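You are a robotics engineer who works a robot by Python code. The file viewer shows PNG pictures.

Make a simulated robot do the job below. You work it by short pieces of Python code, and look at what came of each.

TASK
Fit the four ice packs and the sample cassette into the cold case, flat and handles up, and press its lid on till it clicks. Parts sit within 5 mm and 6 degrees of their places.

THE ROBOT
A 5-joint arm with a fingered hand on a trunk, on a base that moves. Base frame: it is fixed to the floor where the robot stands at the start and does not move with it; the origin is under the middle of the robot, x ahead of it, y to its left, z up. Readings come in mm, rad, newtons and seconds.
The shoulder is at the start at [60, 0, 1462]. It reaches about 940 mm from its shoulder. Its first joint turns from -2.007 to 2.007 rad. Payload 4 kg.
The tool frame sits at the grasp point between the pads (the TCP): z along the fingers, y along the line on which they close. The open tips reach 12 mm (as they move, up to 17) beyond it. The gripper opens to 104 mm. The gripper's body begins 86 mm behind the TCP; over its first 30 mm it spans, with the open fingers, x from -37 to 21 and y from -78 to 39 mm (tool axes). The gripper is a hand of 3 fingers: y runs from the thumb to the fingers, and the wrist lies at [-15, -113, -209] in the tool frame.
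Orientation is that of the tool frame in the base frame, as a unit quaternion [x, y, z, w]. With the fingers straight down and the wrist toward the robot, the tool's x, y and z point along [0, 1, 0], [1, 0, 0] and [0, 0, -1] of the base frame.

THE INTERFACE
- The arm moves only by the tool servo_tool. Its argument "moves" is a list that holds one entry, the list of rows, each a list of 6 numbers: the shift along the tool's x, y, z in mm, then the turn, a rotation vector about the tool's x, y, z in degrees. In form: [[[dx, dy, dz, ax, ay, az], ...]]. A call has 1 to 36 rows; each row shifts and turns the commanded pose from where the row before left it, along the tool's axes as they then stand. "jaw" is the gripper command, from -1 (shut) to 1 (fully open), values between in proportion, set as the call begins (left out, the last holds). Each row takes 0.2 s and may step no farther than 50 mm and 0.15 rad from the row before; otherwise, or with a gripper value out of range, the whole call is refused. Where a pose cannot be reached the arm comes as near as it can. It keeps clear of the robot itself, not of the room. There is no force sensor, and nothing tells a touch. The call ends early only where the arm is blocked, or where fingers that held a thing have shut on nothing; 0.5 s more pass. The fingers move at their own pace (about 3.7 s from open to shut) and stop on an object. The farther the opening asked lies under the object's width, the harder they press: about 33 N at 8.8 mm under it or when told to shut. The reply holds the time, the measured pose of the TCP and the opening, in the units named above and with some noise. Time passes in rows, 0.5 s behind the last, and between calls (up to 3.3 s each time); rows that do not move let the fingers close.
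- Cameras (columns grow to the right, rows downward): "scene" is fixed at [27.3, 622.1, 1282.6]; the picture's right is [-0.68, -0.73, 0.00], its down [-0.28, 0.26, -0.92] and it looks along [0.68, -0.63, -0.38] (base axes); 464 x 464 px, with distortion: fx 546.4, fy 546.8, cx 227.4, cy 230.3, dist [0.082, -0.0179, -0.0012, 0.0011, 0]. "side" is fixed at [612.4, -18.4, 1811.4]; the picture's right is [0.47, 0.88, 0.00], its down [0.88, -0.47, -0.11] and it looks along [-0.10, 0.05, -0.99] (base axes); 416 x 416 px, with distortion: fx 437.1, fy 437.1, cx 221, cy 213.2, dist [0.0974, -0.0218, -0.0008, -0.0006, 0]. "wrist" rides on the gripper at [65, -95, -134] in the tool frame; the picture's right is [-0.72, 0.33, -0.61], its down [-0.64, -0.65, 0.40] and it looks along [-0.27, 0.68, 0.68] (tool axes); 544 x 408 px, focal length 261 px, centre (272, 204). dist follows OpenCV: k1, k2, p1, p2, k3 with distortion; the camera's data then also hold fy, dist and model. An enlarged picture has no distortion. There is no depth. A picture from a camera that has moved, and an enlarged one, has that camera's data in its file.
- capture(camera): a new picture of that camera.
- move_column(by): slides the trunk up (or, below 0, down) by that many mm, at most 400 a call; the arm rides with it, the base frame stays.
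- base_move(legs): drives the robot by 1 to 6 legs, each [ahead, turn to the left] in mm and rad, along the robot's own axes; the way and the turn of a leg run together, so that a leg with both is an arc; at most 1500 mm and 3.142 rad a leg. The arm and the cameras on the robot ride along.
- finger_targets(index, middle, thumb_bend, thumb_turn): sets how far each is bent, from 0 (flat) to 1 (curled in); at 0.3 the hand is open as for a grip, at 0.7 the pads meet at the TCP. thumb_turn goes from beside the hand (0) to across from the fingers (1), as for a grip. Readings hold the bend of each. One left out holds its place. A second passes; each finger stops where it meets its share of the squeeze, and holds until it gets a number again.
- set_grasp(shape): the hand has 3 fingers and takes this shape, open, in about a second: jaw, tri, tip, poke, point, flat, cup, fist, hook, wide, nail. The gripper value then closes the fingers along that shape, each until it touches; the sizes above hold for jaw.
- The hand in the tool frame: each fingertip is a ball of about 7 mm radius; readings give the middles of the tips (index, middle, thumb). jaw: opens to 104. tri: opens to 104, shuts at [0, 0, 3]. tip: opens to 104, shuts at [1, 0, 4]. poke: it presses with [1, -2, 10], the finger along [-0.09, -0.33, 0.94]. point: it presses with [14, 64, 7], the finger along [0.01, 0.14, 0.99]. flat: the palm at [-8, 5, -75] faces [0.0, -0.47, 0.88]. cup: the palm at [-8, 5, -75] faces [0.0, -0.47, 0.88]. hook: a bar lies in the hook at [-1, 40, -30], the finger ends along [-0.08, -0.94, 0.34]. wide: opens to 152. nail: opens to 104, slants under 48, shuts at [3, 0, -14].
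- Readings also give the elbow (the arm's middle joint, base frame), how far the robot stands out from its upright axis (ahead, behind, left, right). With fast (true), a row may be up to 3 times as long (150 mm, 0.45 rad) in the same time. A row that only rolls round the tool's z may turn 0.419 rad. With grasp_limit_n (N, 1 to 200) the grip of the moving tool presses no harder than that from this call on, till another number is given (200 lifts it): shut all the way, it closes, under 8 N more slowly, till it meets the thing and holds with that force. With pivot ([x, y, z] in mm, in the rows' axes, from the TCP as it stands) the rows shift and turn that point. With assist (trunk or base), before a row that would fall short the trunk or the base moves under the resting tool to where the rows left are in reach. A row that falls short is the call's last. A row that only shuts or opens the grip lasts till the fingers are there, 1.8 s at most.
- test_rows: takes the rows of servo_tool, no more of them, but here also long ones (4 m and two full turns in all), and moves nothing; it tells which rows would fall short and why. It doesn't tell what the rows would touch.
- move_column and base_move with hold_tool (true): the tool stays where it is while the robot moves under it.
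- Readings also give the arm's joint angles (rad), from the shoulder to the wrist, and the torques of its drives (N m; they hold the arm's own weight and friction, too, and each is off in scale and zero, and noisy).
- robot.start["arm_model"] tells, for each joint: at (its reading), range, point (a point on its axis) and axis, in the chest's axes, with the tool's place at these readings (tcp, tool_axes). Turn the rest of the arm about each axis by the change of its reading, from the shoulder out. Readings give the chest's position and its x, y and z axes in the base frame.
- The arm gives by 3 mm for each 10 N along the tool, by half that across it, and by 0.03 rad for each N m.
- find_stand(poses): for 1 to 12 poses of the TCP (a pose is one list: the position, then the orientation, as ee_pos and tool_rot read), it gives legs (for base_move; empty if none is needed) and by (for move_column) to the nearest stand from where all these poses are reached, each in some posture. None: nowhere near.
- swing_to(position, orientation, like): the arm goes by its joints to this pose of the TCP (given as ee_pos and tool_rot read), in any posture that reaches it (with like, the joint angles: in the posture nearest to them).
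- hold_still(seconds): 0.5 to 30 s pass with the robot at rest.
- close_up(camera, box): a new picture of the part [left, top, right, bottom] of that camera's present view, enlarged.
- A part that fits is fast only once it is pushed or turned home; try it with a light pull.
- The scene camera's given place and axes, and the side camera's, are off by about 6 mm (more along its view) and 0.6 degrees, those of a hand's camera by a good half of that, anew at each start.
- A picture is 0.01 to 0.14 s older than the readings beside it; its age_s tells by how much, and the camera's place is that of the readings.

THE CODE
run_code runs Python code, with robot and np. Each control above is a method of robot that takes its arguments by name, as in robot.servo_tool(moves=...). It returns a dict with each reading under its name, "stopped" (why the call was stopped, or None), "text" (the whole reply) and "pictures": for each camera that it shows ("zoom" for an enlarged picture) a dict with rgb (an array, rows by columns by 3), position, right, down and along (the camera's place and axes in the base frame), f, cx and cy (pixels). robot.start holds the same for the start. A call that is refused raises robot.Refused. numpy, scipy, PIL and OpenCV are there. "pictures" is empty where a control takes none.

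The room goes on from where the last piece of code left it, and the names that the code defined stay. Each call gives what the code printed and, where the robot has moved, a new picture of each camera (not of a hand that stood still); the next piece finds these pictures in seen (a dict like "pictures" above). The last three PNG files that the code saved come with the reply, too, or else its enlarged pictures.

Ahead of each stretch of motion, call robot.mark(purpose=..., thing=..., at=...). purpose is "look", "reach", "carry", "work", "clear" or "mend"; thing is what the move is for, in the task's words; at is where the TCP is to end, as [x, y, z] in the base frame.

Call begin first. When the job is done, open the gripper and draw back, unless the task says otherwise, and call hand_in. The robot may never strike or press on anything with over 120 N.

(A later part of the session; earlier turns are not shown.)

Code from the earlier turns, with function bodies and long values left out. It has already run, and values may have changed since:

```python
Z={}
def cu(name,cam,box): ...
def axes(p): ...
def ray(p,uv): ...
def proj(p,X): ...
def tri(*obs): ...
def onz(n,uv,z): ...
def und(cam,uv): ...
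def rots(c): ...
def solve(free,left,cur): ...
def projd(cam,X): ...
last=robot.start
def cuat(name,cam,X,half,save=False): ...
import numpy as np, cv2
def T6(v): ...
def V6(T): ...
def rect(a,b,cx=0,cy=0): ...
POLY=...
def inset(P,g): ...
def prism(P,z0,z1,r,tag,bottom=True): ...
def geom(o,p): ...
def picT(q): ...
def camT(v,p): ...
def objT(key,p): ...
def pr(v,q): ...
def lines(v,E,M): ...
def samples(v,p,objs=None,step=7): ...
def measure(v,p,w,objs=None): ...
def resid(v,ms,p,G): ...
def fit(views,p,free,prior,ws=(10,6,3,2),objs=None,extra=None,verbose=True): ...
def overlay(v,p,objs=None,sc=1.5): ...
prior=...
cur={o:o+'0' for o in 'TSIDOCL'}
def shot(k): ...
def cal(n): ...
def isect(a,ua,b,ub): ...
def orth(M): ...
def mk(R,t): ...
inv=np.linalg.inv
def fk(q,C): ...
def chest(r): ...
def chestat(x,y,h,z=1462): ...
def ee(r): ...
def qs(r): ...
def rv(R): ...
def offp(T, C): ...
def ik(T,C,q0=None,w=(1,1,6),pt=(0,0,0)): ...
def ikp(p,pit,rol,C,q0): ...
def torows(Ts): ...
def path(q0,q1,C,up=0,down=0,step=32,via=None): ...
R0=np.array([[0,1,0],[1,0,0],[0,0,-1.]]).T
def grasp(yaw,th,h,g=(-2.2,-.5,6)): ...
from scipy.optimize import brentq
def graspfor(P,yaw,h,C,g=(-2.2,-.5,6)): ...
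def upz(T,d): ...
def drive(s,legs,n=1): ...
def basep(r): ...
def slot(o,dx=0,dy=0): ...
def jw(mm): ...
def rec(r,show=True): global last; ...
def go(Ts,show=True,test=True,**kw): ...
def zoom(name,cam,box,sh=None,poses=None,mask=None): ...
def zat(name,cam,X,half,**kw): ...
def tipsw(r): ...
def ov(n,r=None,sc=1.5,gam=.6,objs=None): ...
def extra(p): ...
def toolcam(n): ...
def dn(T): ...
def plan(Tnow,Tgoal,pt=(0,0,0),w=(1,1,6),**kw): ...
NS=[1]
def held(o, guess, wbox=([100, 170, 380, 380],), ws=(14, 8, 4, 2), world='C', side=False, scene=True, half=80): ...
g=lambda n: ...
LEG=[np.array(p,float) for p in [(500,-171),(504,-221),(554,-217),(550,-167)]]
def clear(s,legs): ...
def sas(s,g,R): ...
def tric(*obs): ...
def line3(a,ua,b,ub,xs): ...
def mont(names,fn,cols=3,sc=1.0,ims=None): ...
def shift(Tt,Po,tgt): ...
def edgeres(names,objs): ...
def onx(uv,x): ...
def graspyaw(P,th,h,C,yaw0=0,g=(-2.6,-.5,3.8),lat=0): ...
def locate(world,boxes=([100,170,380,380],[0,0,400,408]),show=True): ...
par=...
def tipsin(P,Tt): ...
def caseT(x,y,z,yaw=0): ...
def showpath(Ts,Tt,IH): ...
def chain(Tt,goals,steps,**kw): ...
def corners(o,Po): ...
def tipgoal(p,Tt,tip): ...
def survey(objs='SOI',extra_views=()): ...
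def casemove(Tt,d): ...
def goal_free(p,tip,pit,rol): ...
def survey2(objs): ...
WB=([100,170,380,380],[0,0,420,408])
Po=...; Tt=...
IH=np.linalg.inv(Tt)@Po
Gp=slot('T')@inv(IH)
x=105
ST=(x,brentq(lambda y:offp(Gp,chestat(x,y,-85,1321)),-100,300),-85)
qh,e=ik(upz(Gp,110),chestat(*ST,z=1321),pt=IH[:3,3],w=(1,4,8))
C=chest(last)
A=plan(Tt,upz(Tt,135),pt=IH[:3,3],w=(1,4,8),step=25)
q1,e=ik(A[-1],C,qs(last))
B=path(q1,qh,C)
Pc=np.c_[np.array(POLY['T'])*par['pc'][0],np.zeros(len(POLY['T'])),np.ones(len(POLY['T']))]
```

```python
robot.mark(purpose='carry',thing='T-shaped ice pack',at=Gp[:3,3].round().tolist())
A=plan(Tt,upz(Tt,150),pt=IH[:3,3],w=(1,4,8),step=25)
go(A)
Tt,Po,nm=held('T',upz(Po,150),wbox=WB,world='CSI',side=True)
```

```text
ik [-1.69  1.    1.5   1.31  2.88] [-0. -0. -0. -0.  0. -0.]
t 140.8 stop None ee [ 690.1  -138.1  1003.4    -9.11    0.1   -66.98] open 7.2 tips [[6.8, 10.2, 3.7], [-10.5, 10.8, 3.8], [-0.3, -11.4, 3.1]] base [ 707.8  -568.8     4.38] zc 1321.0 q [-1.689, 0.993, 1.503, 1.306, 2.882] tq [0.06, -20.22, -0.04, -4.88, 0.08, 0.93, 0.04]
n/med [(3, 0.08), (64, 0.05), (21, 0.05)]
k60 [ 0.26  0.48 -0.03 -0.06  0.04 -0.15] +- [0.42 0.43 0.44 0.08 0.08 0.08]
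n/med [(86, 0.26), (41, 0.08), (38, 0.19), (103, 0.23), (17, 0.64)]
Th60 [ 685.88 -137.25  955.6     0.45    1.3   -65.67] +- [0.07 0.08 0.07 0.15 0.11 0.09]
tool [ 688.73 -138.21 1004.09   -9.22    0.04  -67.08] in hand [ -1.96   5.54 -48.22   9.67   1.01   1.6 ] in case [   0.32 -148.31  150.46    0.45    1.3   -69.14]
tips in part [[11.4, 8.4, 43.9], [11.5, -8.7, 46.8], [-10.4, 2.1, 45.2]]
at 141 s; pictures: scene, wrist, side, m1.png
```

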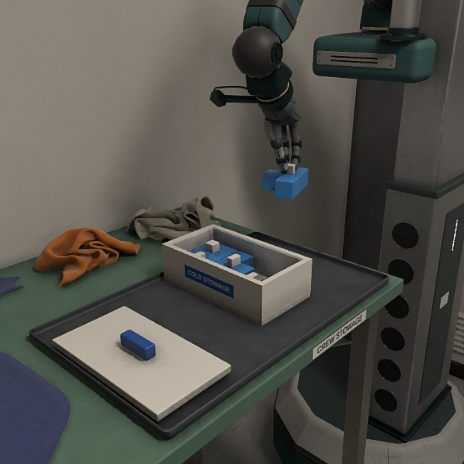

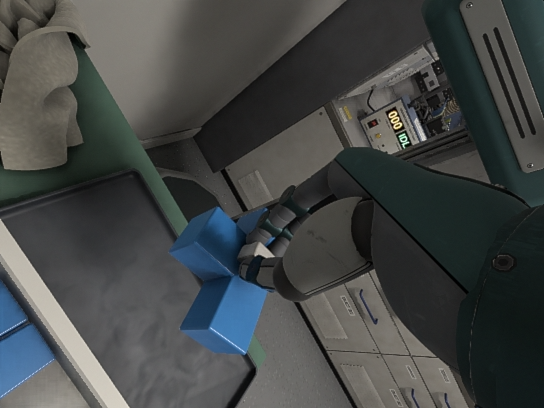

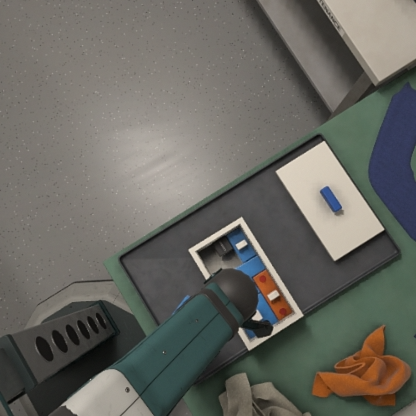

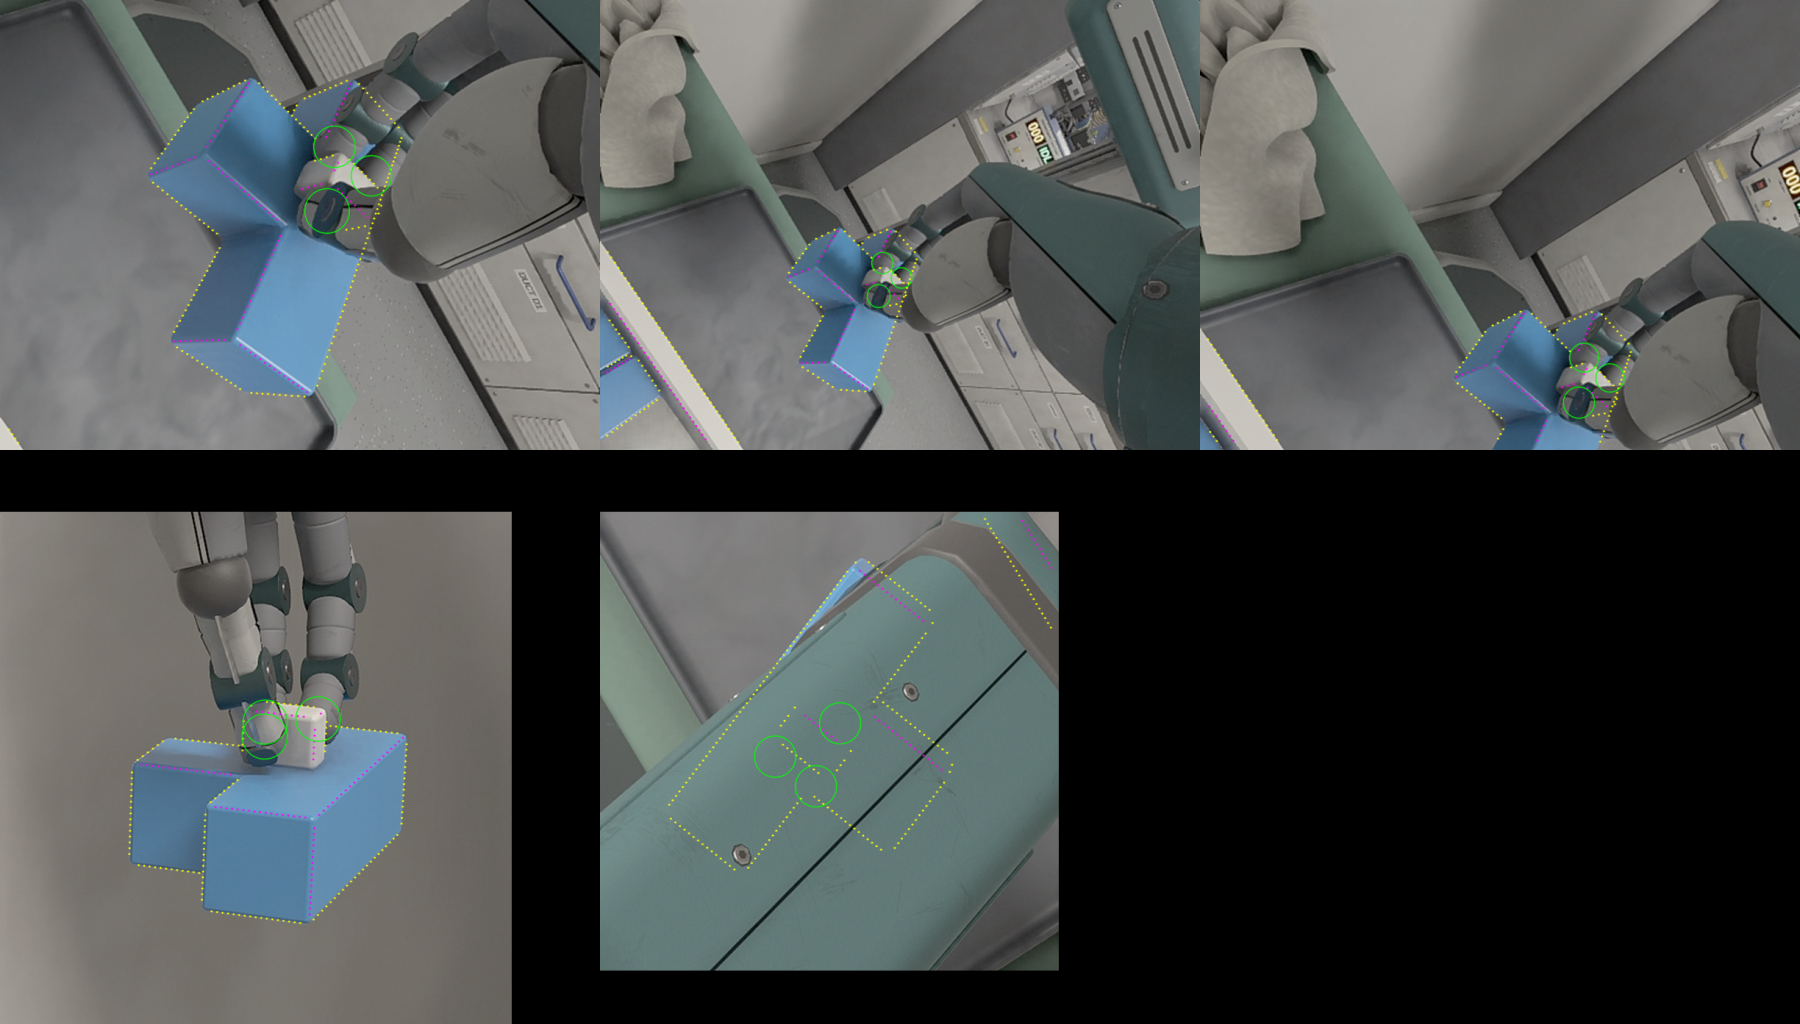

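```python
IH=inv(Tt)@Po
Gp=slot('T')@inv(IH)
x=105;ST=(x,brentq(lambda y:offp(Gp,chestat(x,y,-85,1321)),-100,300),-85);print(ST)
qh,e=ik(upz(Gp,120),chestat(*ST,z=1321),pt=IH[:3,3],w=(1,4,8));print(qh,e)
B=path(qs(last),qh,chest(last));print(len(B))
print(min((t@IH@Pc.T)[2].min() for t in B), min((t@np.r_[65,-95,-134,1])[2] for t in B),max((t@np.r_[65,-95,-134,1])[0] for t in B))
t=robot.test_rows(moves=[torows(B)]);print(t['text'][:400])
```

```text
(105, 129.60201441121276, -85)
[-1.31  0.82  2.06 -0.42 -0.27] [-0. -0. -0.  0. -0.  0.]
32
917.9904764853334 1104.8501372576368 775.8101990333461
every row is in reach
fingertips at the last pose, as now bent (base frame): [[854.0, -41.0, 979.0], [872.0, -39.0, 982.0], [862.0, -63.0, 981.0]]
at 141 s; pictures: scene, wrist, side
```

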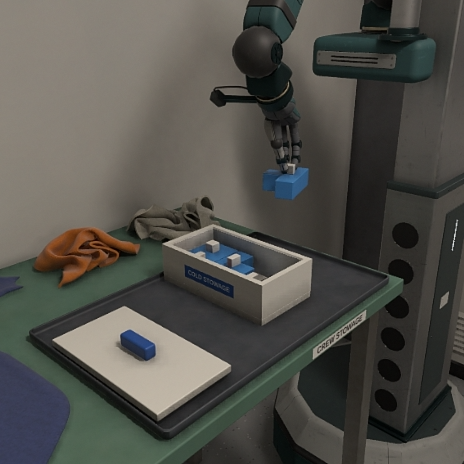

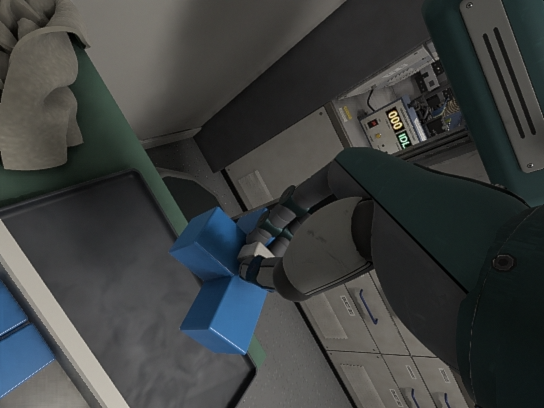

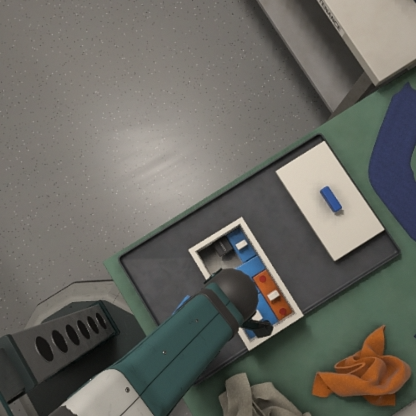

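```python
go(B)
print({k:v for k,v in last.items() if k not in('pictures','text')})
```

```text
t 147.5 stop None ee [860.2  -50.1  984.7   -9.54  -1.26  91.49] open 7.3 tips [[4.2, 12.2, 3.9], [-10.8, 10.6, 5.0], [-1.0, -11.3, 2.8]] base [ 707.8  -568.6     4.38] zc 1321.0 q [-1.307, 0.824, 2.053, -0.417, -0.267] tq [0.15, -17.56, 0.04, -4.04, 0.1, -0.86, 0.04]
{'stopped': None, 't': 147.5, 'ee_pos': [860.2, -50.1, 984.7], 'tool_rot': [-0.012, 0.996, 0.012, 0.083], 'opening': 7.3, 'shape': 'jaw', 'bend': [0.67, 0.66, 0.67, 1.0], 'fingertips': [[4.2, 12.2, 3.9], [-10.8, 10.6, 5.0], [-1.0, -11.3, 2.8]], 'joint angles': [-1.307, 0.824, 0.0, 2.053, 0.0, -0.417, -0.267], 'joint torques': [0.15, -17.56, 0.04, -4.04, 0.1, -0.86, 0.04], 'elbow': [820.7, -295.8, 1523.6], "joints allow a turn about the tool's z of": [0.0, 0.0], 'trunk travel left (down, up)': [-833.0, 157.0], 'robot x, y, heading': [707.3, -571.5, 0.079], 'stands out': [286.0, 286.0, 557.0, 326.0], 'chest position': [707.8, -568.6, 1321.0], 'chest axes': [[0.9971, 0.0764, -0.0001], [-0.0764, 0.9971, -0.0004], [0.0, 0.0004, 1.0]]}
at 148 s; pictures: scene, wrist, side
```

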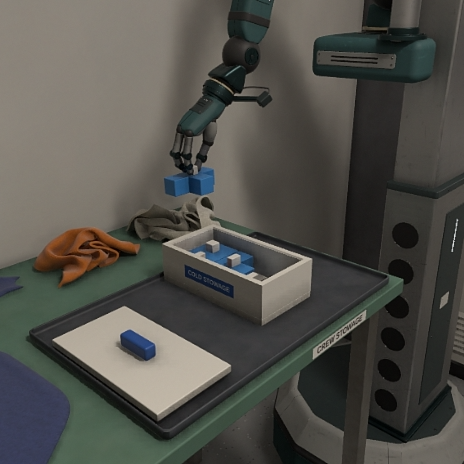

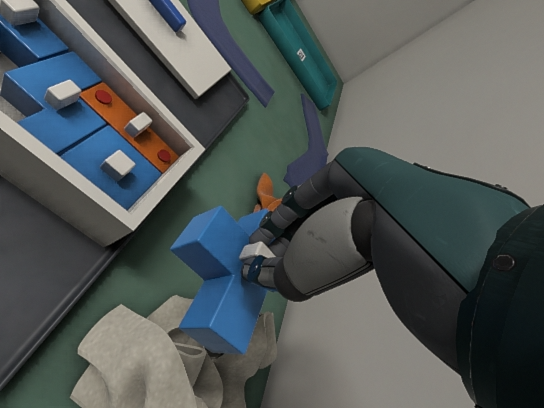

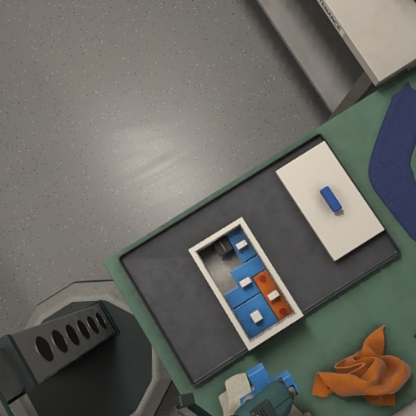

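```python
Tt,Po,nm=held('T',ee(last)@IH,wbox=WB,world='CSIO',side=False)
IH=inv(Tt)@Po
Gp=slot('T')@inv(IH)
for x,h in ((105,-85),(120,-85),(105,-75),(105,-65),(130,-65)):
    ST=(x,brentq(lambda y:offp(Gp,chestat(x,y,h,1321)),-100,300),h)
    for R in (390,350):
        legs=sas(basep(last),ST,R);print(np.round(ST),R,np.round(legs,2).tolist(),clear(basep(last),legs))
```

```text
n/med [(70, 0.13), (218, 0.11), (310, 0.16)]
k61 [-0.35  0.62  0.48 -0.09  0.   -0.11] +- [0.28 0.3  0.27 0.06 0.06 0.05]
n/med [(70, 0.25), (34, 0.18), (37, 0.19), (100, 0.14)]
Th61 [863.21 -50.91 935.62   1.96   1.    91.44] +- [0.08 0.09 0.06 0.14 0.11 0.13]
tool [860.82 -50.26 984.52  -9.74  -1.    91.41] in hand [ -1.57   5.93 -48.58  11.7    1.97   0.37] in case [182.56 -72.87 130.48   1.96   1.    87.97]
tips in part [[12.2, 7.4, 44.6], [10.6, -7.5, 46.5], [-11.3, 2.5, 45.9]]
[105. 140. -85.] 390 [[-152.95, 0.0], [-608.4, -1.56], [-367.02, 0.0]] {'leg': np.float64(353.0), 'backleg': np.float64(500.0), 'wall': np.float64(438.0), 'rack': np.float64(469.0), 'bench': np.float64(310.0)}
[105. 140. -85.] 350 [[-192.52, 0.0], [-546.0, -1.56], [-406.59, 0.0]] {'leg': np.float64(362.0), 'backleg': np.float64(501.0), 'wall': np.float64(440.0), 'rack': np.float64(466.0), 'bench': np.float64(310.0)}
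[120. 137. -85.] 390 [[-138.26, 0.0], [-608.4, -1.56], [-362.99, 0.0]] {'leg': np.float64(343.0), 'backleg': np.float64(499.0), 'wall': np.float64(437.0), 'rack': np.float64(470.0), 'bench': np.float64(314.0)}
[120. 137. -85.] 350 [[-177.83, 0.0], [-546.0, -1.56], [-402.56, 0.0]] {'leg': np.float64(351.0), 'backleg': np.float64(501.0), 'wall': np.float64(439.0), 'rack': np.float64(467.0), 'bench': np.float64(314.0)}
[105. 136. -75.] 390 [[-83.07, 0.0], [-540.33, -1.39], [-438.39, 0.0]] {'leg': np.float64(292.0), 'backleg': np.float64(497.0), 'wall': np.float64(435.0), 'rack': np.float64(474.0), 'bench': np.float64(314.0)}
[105. 136. -75.] 350 [[-116.27, 0.0], [-484.91, -1.39], [-471.58, 0.0]] {'leg': np.float64(293.0), 'backleg': np.float64(499.0), 'wall': np.float64(436.0), 'rack': np.float64(472.0), 'bench': np.float64(314.0)}
[105. 131. -65.] 390 [[2.13, 0.0], [-472.27, -1.21], [-524.5, 0.0]] {'leg': np.float64(213.0), 'backleg': np.float64(493.0), 'wall': np.float64(428.0), 'rack': np.float64(480.0), 'bench': np.float64(319.0)}
[105. 131. -65.] 350 [[-25.56, 0.0], [-423.83, -1.21], [-552.19, 0.0]] {'leg': np.float64(213.0), 'backleg': np.float64(495.0), 'wall': np.float64(432.0), 'rack': np.float64(478.0), 'bench': np.float64(319.0)}
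[130. 126. -65.] 390 [[24.15, 0.0], [-472.27, -1.21], [-517.32, 0.0]] {'leg': np.float64(192.0), 'backleg': np.float64(478.0), 'wall': np.float64(406.0), 'rack': np.float64(481.0), 'bench': np.float64(326.0)}
[130. 126. -65.] 350 [[-3.53, 0.0], [-423.83, -1.21], [-545.01, 0.0]] {'leg': np.float64(192.0), 'backleg': np.float64(495.0), 'wall': np.float64(431.0), 'rack': np.float64(480.0), 'bench': np.float64(326.0)}
at 148 s; pictures: m1.png
```

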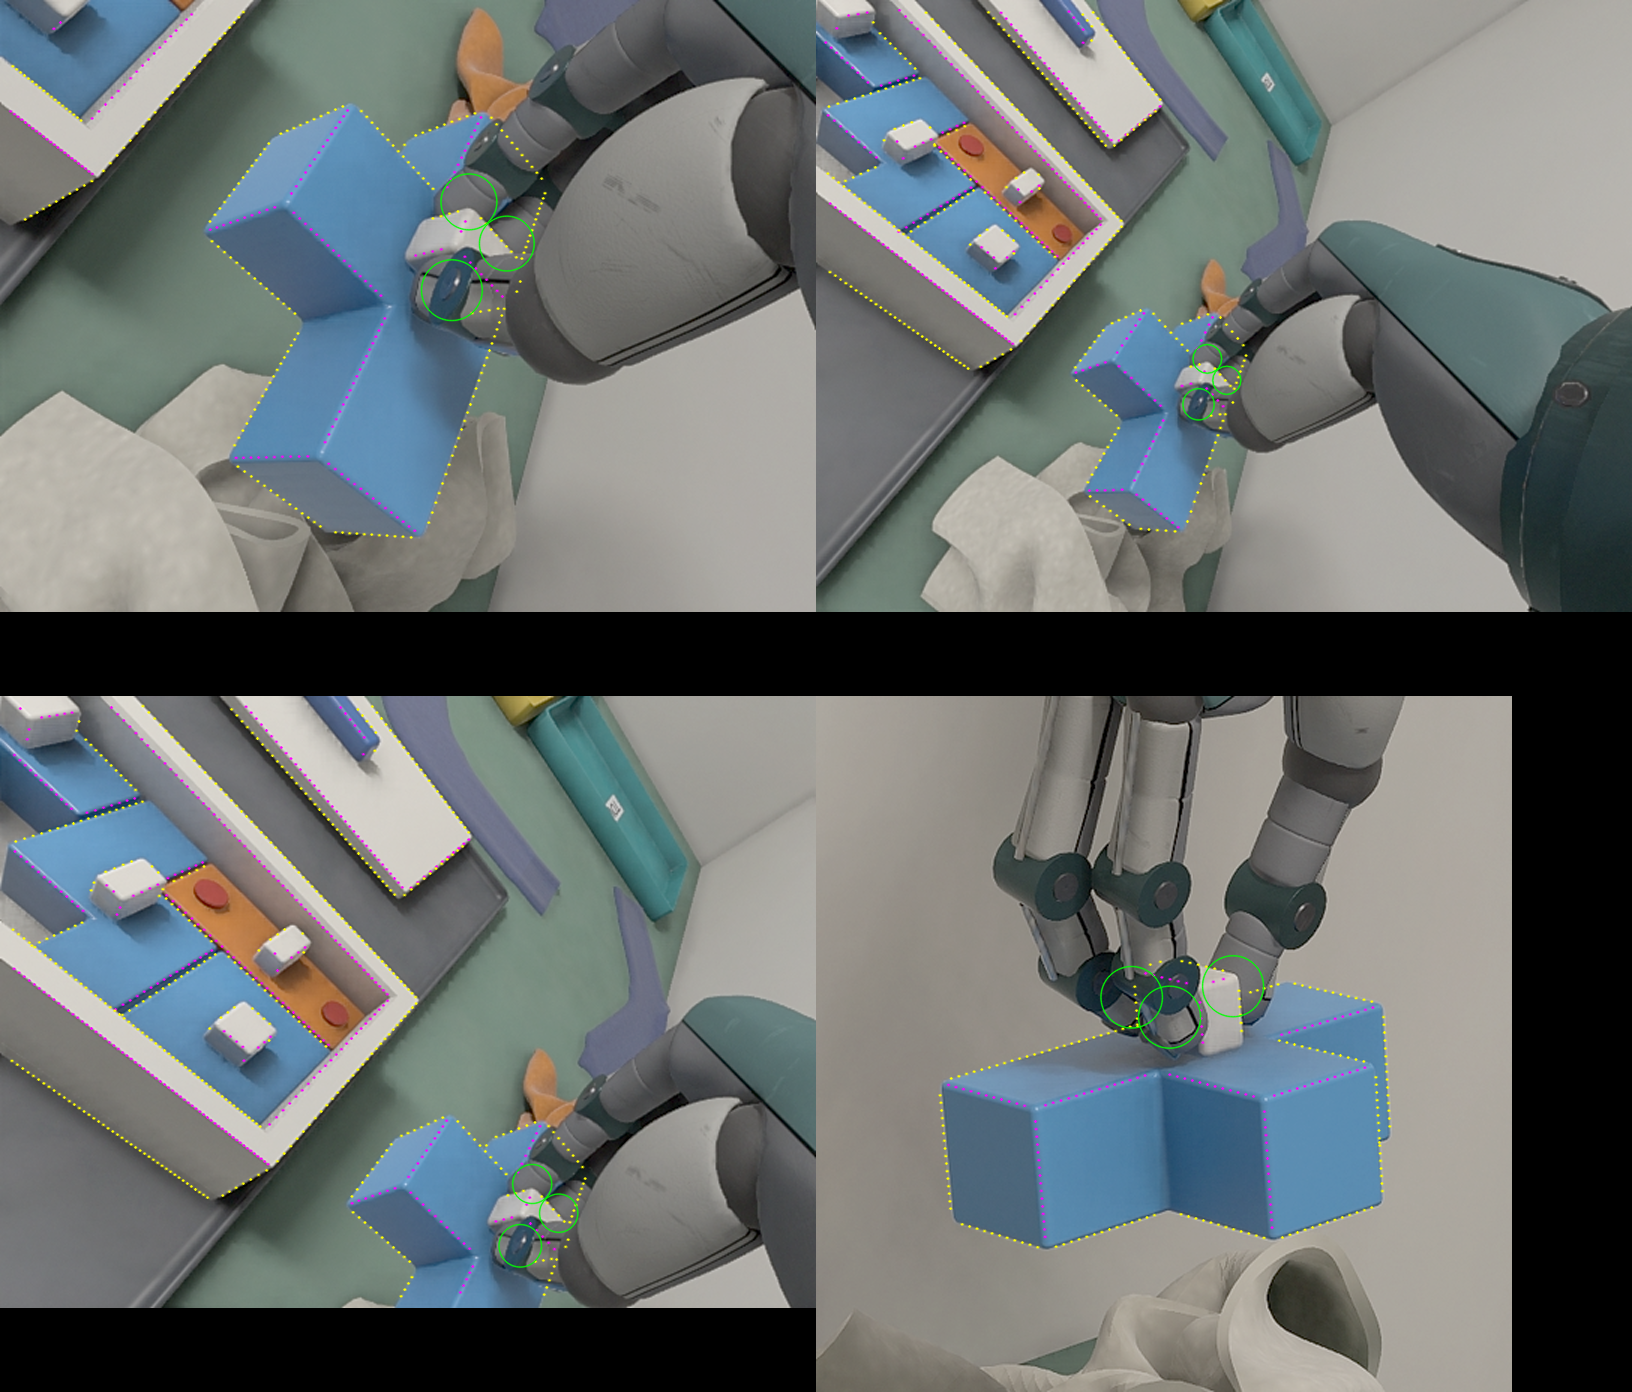

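```python
x,h=120,-85
ST=(x,brentq(lambda y:offp(Gp,chestat(x,y,h,1321)),-100,300),h)
legs=sas(basep(last),ST,350)
r=rec(robot.base_move(legs=legs[:2]))
s=basep(last)
d=brentq(lambda d:offp(Gp,chestat(*drive(s,[[d,0]])[-1],1321)),-700,0);print(d,drive(s,[[d,0]])[-1],clear(s,[[d,0]]),LEG)
```

```text
t 153.5 stop None ee [ 677.   -422.8   984.6    -9.58   -1.1     0.5 ] open 8.1 tips [[4.0, 9.8, 4.7], [-12.2, 10.7, 3.9], [-1.0, -12.1, 1.6]] base [ 160.1  -261.9   -86.47] zc 1320.4 q [-1.307, 0.824, 2.053, -0.417, -0.267] tq [-0.23, -18.57, -0.12, -4.21, 0.1, -0.79, 0.0]
-397.3592194134527 [135.62 134.7  -86.47] {'leg': np.float64(345.0), 'backleg': np.float64(863.0), 'wall': np.float64(938.0), 'rack': np.float64(808.0), 'bench': np.float64(318.0)} [array([ 500., -171.]), array([ 504., -221.]), array([ 554., -217.]), array([ 550., -167.])]
at 153 s; pictures: scene, wrist, side
```

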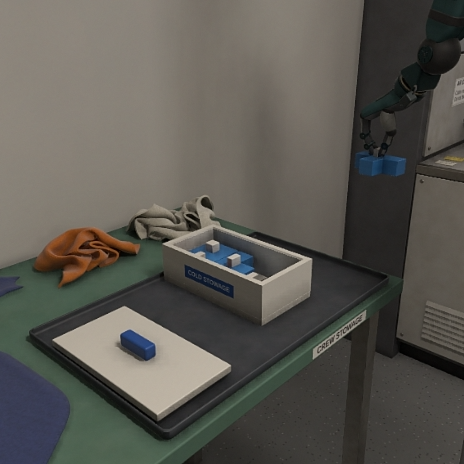

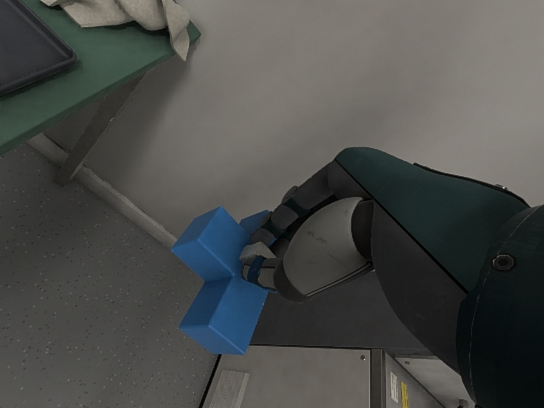

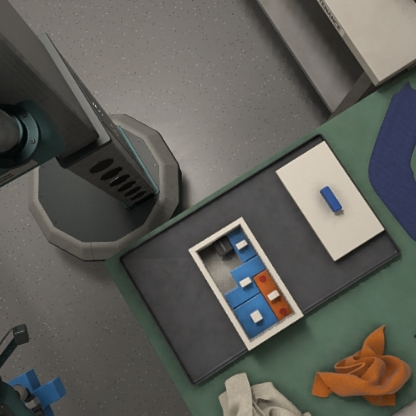

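```python
def inhand(o,IH,boxes=WB):
    NS[0]+=1;n=NS[0];k='k%d'%n;shot(k);key=o+'h%d'%n;g=ee(last)@IH;par[key]=V6(g);cur[o]=key;prior[key]=(par[key].copy(),np.array([6,6,6,5,5,5.]))
    names=[]
    for j,b in enumerate(list(boxes)):zoom('w%d_%d'%(n,j),'wrist',b,k);names.append('w%d_%d'%(n,j))
    Tt=toolcam(names[0]);par[key]=V6(Tt@IH)
    par.update(fit([Z[x] for x in names],par,[key],prior,ws=(10,6,4,2),objs=o))
    Po=objT(key,par);print('in hand',V6(mk(R0,[0,0,0])@inv(Tt)@Po))
    mont(None,'m1.png',2,ims=[ov(x,last) for x in names]);return inv(Tt)@Po
IH2=inhand('T',IH)
Gp2=slot('T')@inv(IH2)
d=brentq(lambda d:offp(Gp2,chestat(*drive(s,[[d,0]])[-1],1321)),-700,0);print(d,drive(s,[[d,0]])[-1],clear(s,[[d,0]]))
```

```text
n/med [(85, 0.22), (41, 0.15)]
Th62 [ 676.64 -425.74  934.84    0.76    1.48   -0.77] +- [0.15 0.17 0.41 0.55 0.54 0.22]
in hand [ -2.     4.79 -48.72  10.31   2.61  -0.88]
-369.7280579882392 [137.32 107.13 -86.47] {'leg': np.float64(345.0), 'backleg': np.float64(863.0), 'wall': np.float64(939.0), 'rack': np.float64(807.0), 'bench': np.float64(345.0)}
at 153 s; pictures: m1.png
```

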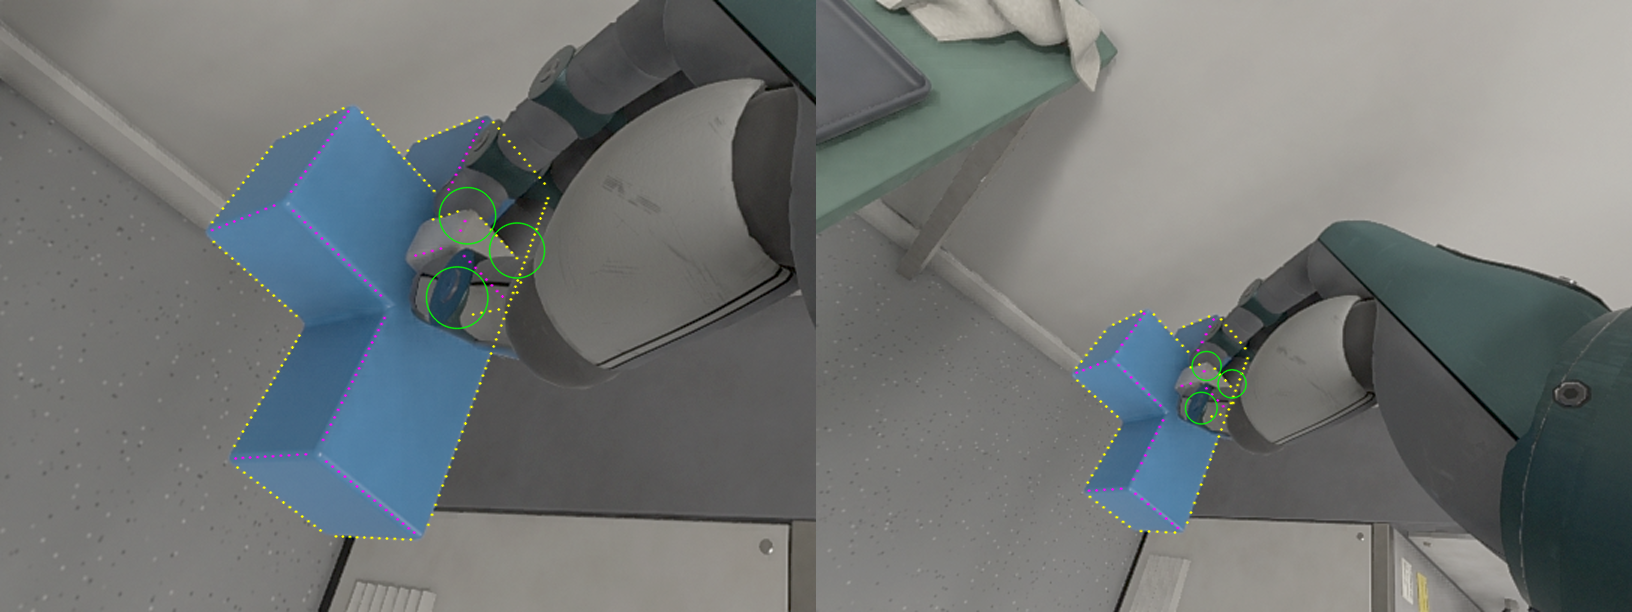

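```python
r=rec(robot.base_move(legs=[[-373,0]]))
Tt,Po,nm=held('T',ee(last)@IH2,wbox=WB,world='CSIO',side=True)
IH=inv(Tt)@Po;corners('T',Po)
```

```text
t 156.1 stop None ee [655.2  -55.   984.9   -9.5   -1.2    0.18] open 8.1 tips [[4.0, 9.8, 4.7], [-12.2, 10.7, 3.9], [-1.0, -12.1, 1.6]] base [139.4  107.   -86.74] zc 1320.9 q [-1.307, 0.824, 2.053, -0.417, -0.267] tq [0.71, -18.22, -0.22, -4.04, 0.1, -0.87, -0.06]
n/med [(150, 0.1), (238, 0.1), (227, 0.1)]
k63 [ 0.35  0.4   0.7   0.    0.15 -0.16] +- [0.31 0.32 0.17 0.05 0.06 0.06]
n/med [(77, 0.37), (39, 0.26), (34, 0.4), (106, 0.14), (50, 0.27)]
Th63 [653.87 -58.61 936.14   1.15   0.95  -0.72] +- [0.09 0.09 0.09 0.16 0.16 0.13]
tool [655.01 -55.52 984.57  -9.78  -1.07   0.28] in hand [ -2.07   5.18 -48.22  10.92   2.16  -0.64] in case [-26.87 -67.87 131.     1.15   0.95  -4.19]
tips in part [[10.2, 7.3, 43.3], [11.3, -8.4, 47.2], [-11.7, 2.6, 46.6]]
T corners in case [[-81.8, -90.2, 131.4], [24.3, -97.9, 129.6], [26.9, -63.4, 130.3], [-9.0, -60.8, 130.9], [-6.4, -25.1, 131.6], [-40.7, -22.6, 132.2], [-43.4, -58.4, 131.5], [-79.2, -55.7, 132.0]]
at 156 s; pictures: scene, wrist, side, m1.png
```

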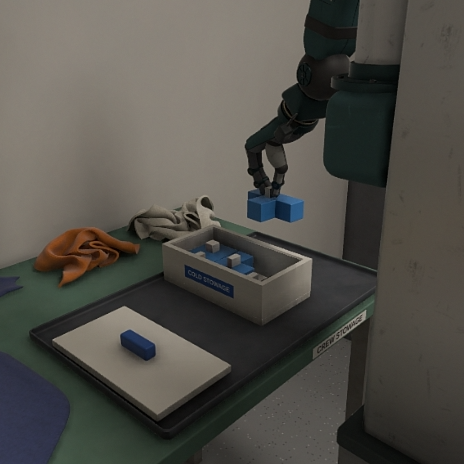

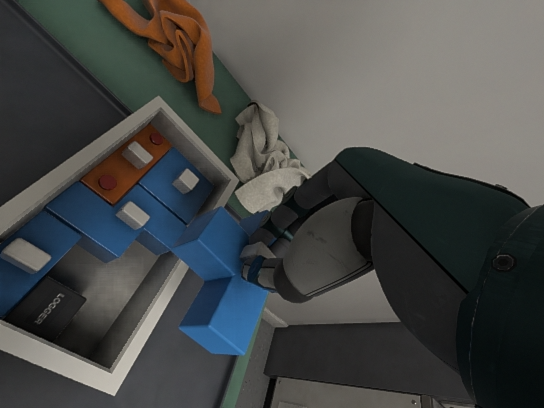

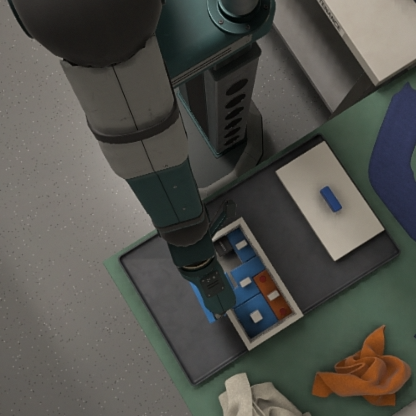

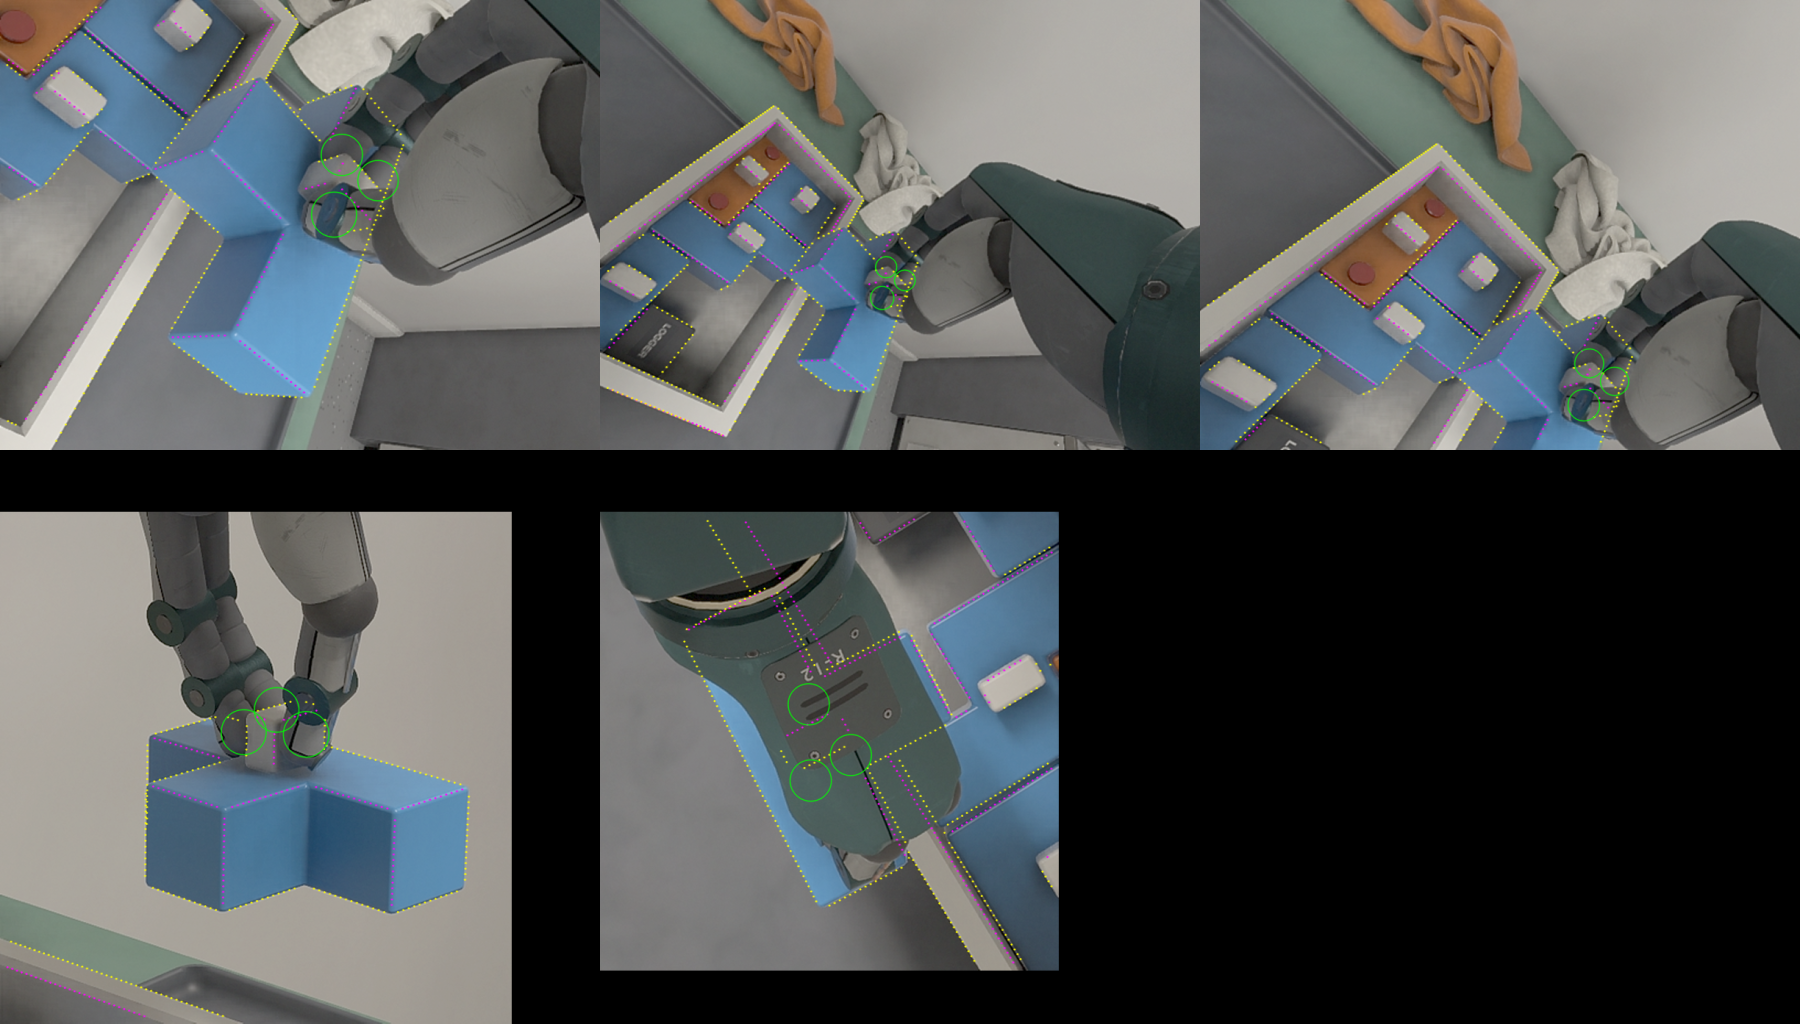

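```python
Gh=caseT(-53.7,-26.9,77)@inv(IH)
print(offp(Gh,chest(last)))
P=plan(Tt,Gh,pt=IH[:3,3],w=(1,4,8),down=15,step=20)
showpath(P,Tt,IH)
def predict(P):
    Tn=mk(P[-1][:3,:3]@P[0][:3,:3].T@Tt[:3,:3],Tt[:3,3]+P[-1][:3,3]-P[0][:3,3]);return Tn@IH
print(V6(inv(objT(cur['C'],par))@predict(P)));corners('T',predict(P))
```

```text
-10.182213541440426
ik [-1.37  0.96  2.11 -0.62 -0.27] [-0.   -0.    0.    0.69 -0.01  0.01]
[[-26.9, -67.7, 131.0], [-30.9, -61.6, 125.1], [-38.7, -49.7, 113.3], [-46.3, -38.2, 100.8], [-52.7, -28.3, 86.4], [-53.7, -26.7, 77.0]]
[-53.7  -26.9   77.     0.69  -0.05   0.01]
T corners in case [[-106.8, -53.2, 76.6], [-0.4, -53.1, 76.7], [-0.4, -18.5, 77.1], [-36.4, -18.5, 77.1], [-36.4, 17.3, 77.5], [-70.9, 17.2, 77.5], [-70.9, -18.6, 77.1], [-106.8, -18.6, 77.1]]
at 156 s; pictures: none, as the robot has not moved
```

```python
go(P)
Tt,Po,nm=held('T',predict(P),wbox=WB,world='CSIO',side=True)
IH=inv(Tt)@Po;corners('T',Po)
```

```text
t 157.6 stop None ee [624.   -15.   929.9   -9.98  -1.88   4.56] open 8.0 tips [[5.6, 10.4, 4.4], [-12.2, 10.7, 3.9], [-0.3, -12.0, 1.8]] base [138.5  105.4  -86.73] zc 1320.8 q [-1.375, 0.956, 2.11, -0.623, -0.272] tq [0.42, -18.34, 0.1, -2.34, 0.08, -1.0, -0.02]
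n/med [(182, 0.26), (216, 0.12), (193, 0.1)]
k64 [-0.67  0.96 -0.22 -0.07  0.05 -0.04] +- [0.29 0.22 0.13 0.05 0.06 0.06]
n/med [(85, 0.2), (41, 0.17), (35, 0.19), (111, 0.3), (53, 0.26)]
Th64 [623.75 -19.22 881.01   0.5    0.72   4.68] +- [0.09 0.09 0.09 0.17 0.16 0.11]
tool [624.47 -16.23 929.15 -10.12  -2.03   4.45] in hand [ -2.66   5.56 -47.84  10.63   2.67   0.71] in case [-54.54 -26.73  75.87   0.5    0.72   1.2 ]
tips in part [[11.0, 8.0, 43.3], [11.1, -9.4, 47.1], [-11.5, 2.8, 45.8]]
T corners in case [[-107.1, -54.1, 76.3], [-0.7, -51.9, 75.0], [-1.5, -17.2, 75.3], [-37.5, -18.0, 75.7], [-38.2, 17.8, 76.0], [-72.6, 17.1, 76.5], [-71.9, -18.8, 76.2], [-107.8, -19.6, 76.6]]
at 158 s; pictures: scene, wrist, side, m1.png
```

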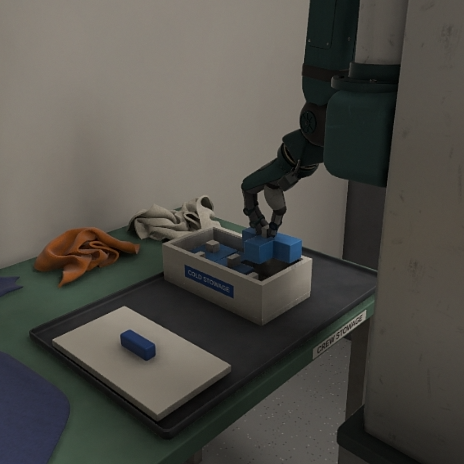

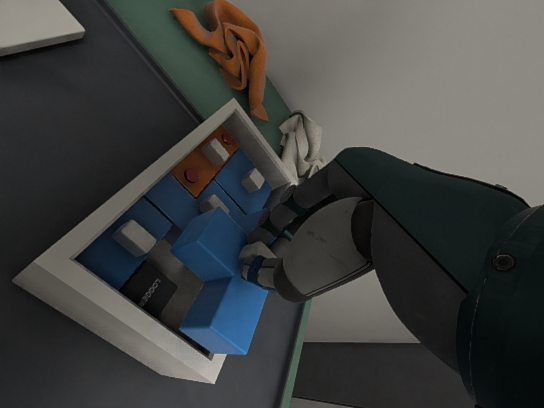

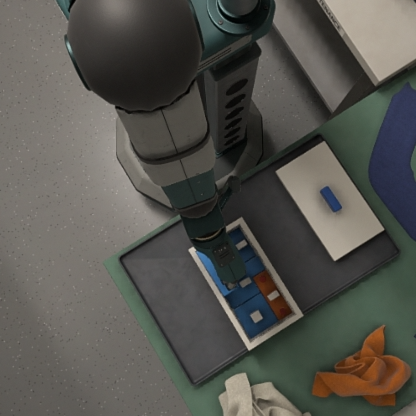

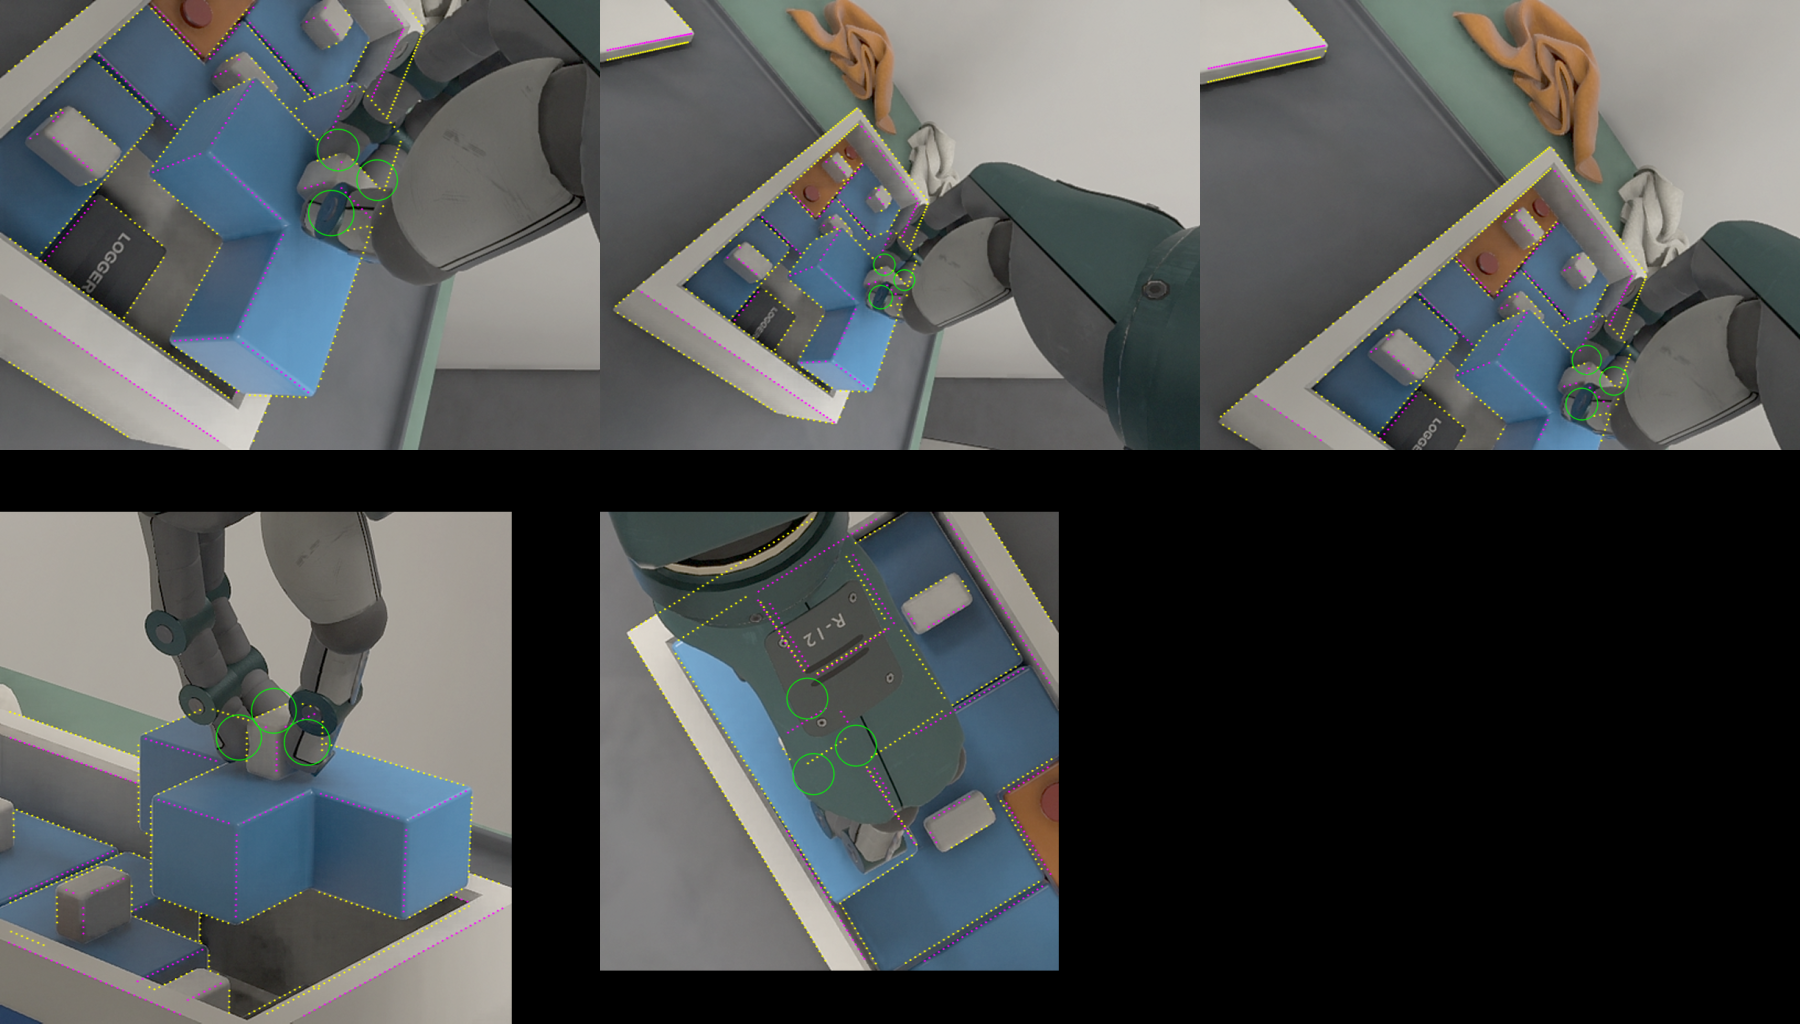

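```python
G1=caseT(-53.6,-26.8,73,0.3)@inv(IH);G2=caseT(-53.6,-26.9,50,0.3)@inv(IH)
print(offp(G2,chest(last)))
P=chain(Tt,[G1,G2],[dict(step=10),dict(step=10)],pt=IH[:3,3],w=(1,4,8))
showpath(P,Tt,IH);print(V6(inv(objT(cur['C'],par))@predict(P)));corners('T',predict(P))
```

```text
-13.624548001742404
ik [-1.37  0.97  2.11 -0.65 -0.25] [-0.   -0.    0.    0.99 -0.01  0.01]
ik [-1.37  1.04  2.07 -0.68 -0.25] [-0.   -0.    0.    0.98 -0.01  0.01]
[[-54.6, -26.6, 75.9], [-53.7, -26.7, 73.0], [-53.7, -26.7, 66.1], [-53.7, -26.7, 56.9], [-53.7, -26.8, 50.0]]
[-53.6  -26.9   50.     0.98  -0.07   0.31]
T corners in case [[-106.6, -53.4, 49.5], [-0.2, -52.9, 49.6], [-0.4, -18.2, 50.2], [-36.4, -18.4, 50.2], [-36.6, 17.3, 50.8], [-71.0, 17.2, 50.7], [-70.8, -18.7, 50.1], [-106.8, -18.9, 50.1]]
at 158 s; pictures: none, as the robot has not moved
```

```python
G1=caseT(-53.6,-26.6,73,0.3)@inv(IH);G2=caseT(-53.6,-26.7,50,0.3)@inv(IH)
P=chain(Tt,[G1,G2],[dict(step=10),dict(step=10)],pt=IH[:3,3],w=(1,4,8))
go(P)
Tt,Po,nm=held('T',predict(P),wbox=WB,world='CSID',side=True,ws=(6,3,2))
corners('T',Po);print(V6(inv(objT(cur['C'],par))@Tt@IH))
```

```text
ik [-1.37  0.97  2.11 -0.65 -0.25] [-0.   -0.    0.    1.01 -0.01  0.01]
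ik [-1.37  1.04  2.07 -0.68 -0.25] [-0.   -0.    0.    1.   -0.01  0.01]
t 158.8 stop None ee [624.4  -16.4  902.7   -9.84  -2.93   3.83] open 8.0 tips [[5.6, 10.4, 4.4], [-12.2, 10.7, 3.9], [-0.3, -12.0, 1.8]] base [138.4  105.4  -86.73] zc 1320.8 q [-1.372, 1.04, 2.068, -0.682, -0.262] tq [-0.04, -19.38, 0.01, -2.49, 0.12, -0.83, 0.04]
n/med [(220, 0.29), (240, 0.14), (216, 0.12)]
k65 [-0.15  0.94 -0.76  0.02  0.14  0.03] +- [0.23 0.17 0.11 0.04 0.06 0.05]
n/med [(71, 0.29), (30, 0.22), (35, 0.16), (73, 0.46), (52, 0.19)]
Th65 [625.09 -19.87 855.37   0.95  -0.29   3.99] +- [0.13 0.11 0.11 0.22 0.22 0.12]
tool [625.13 -17.19 903.44  -9.97  -3.07   3.79] in hand [ -2.79   5.68 -47.73  10.94   2.7    0.67] in case [-53.24 -27.46  50.23   0.95  -0.29   0.51]
tips in part [[11.1, 8.1, 43.1], [11.2, -9.3, 47.0], [-11.4, 2.9, 45.7]]
T corners in case [[-106.1, -54.2, 49.5], [0.3, -53.2, 50.1], [-0.0, -18.6, 50.6], [-36.1, -18.9, 50.5], [-36.4, 16.8, 51.1], [-70.8, 16.5, 50.9], [-70.5, -19.3, 50.3], [-106.4, -19.7, 50.1]]
[-53.11 -27.59  50.15   0.64  -0.31   0.55]
at 159 s; pictures: scene, wrist, side, m1.png
```

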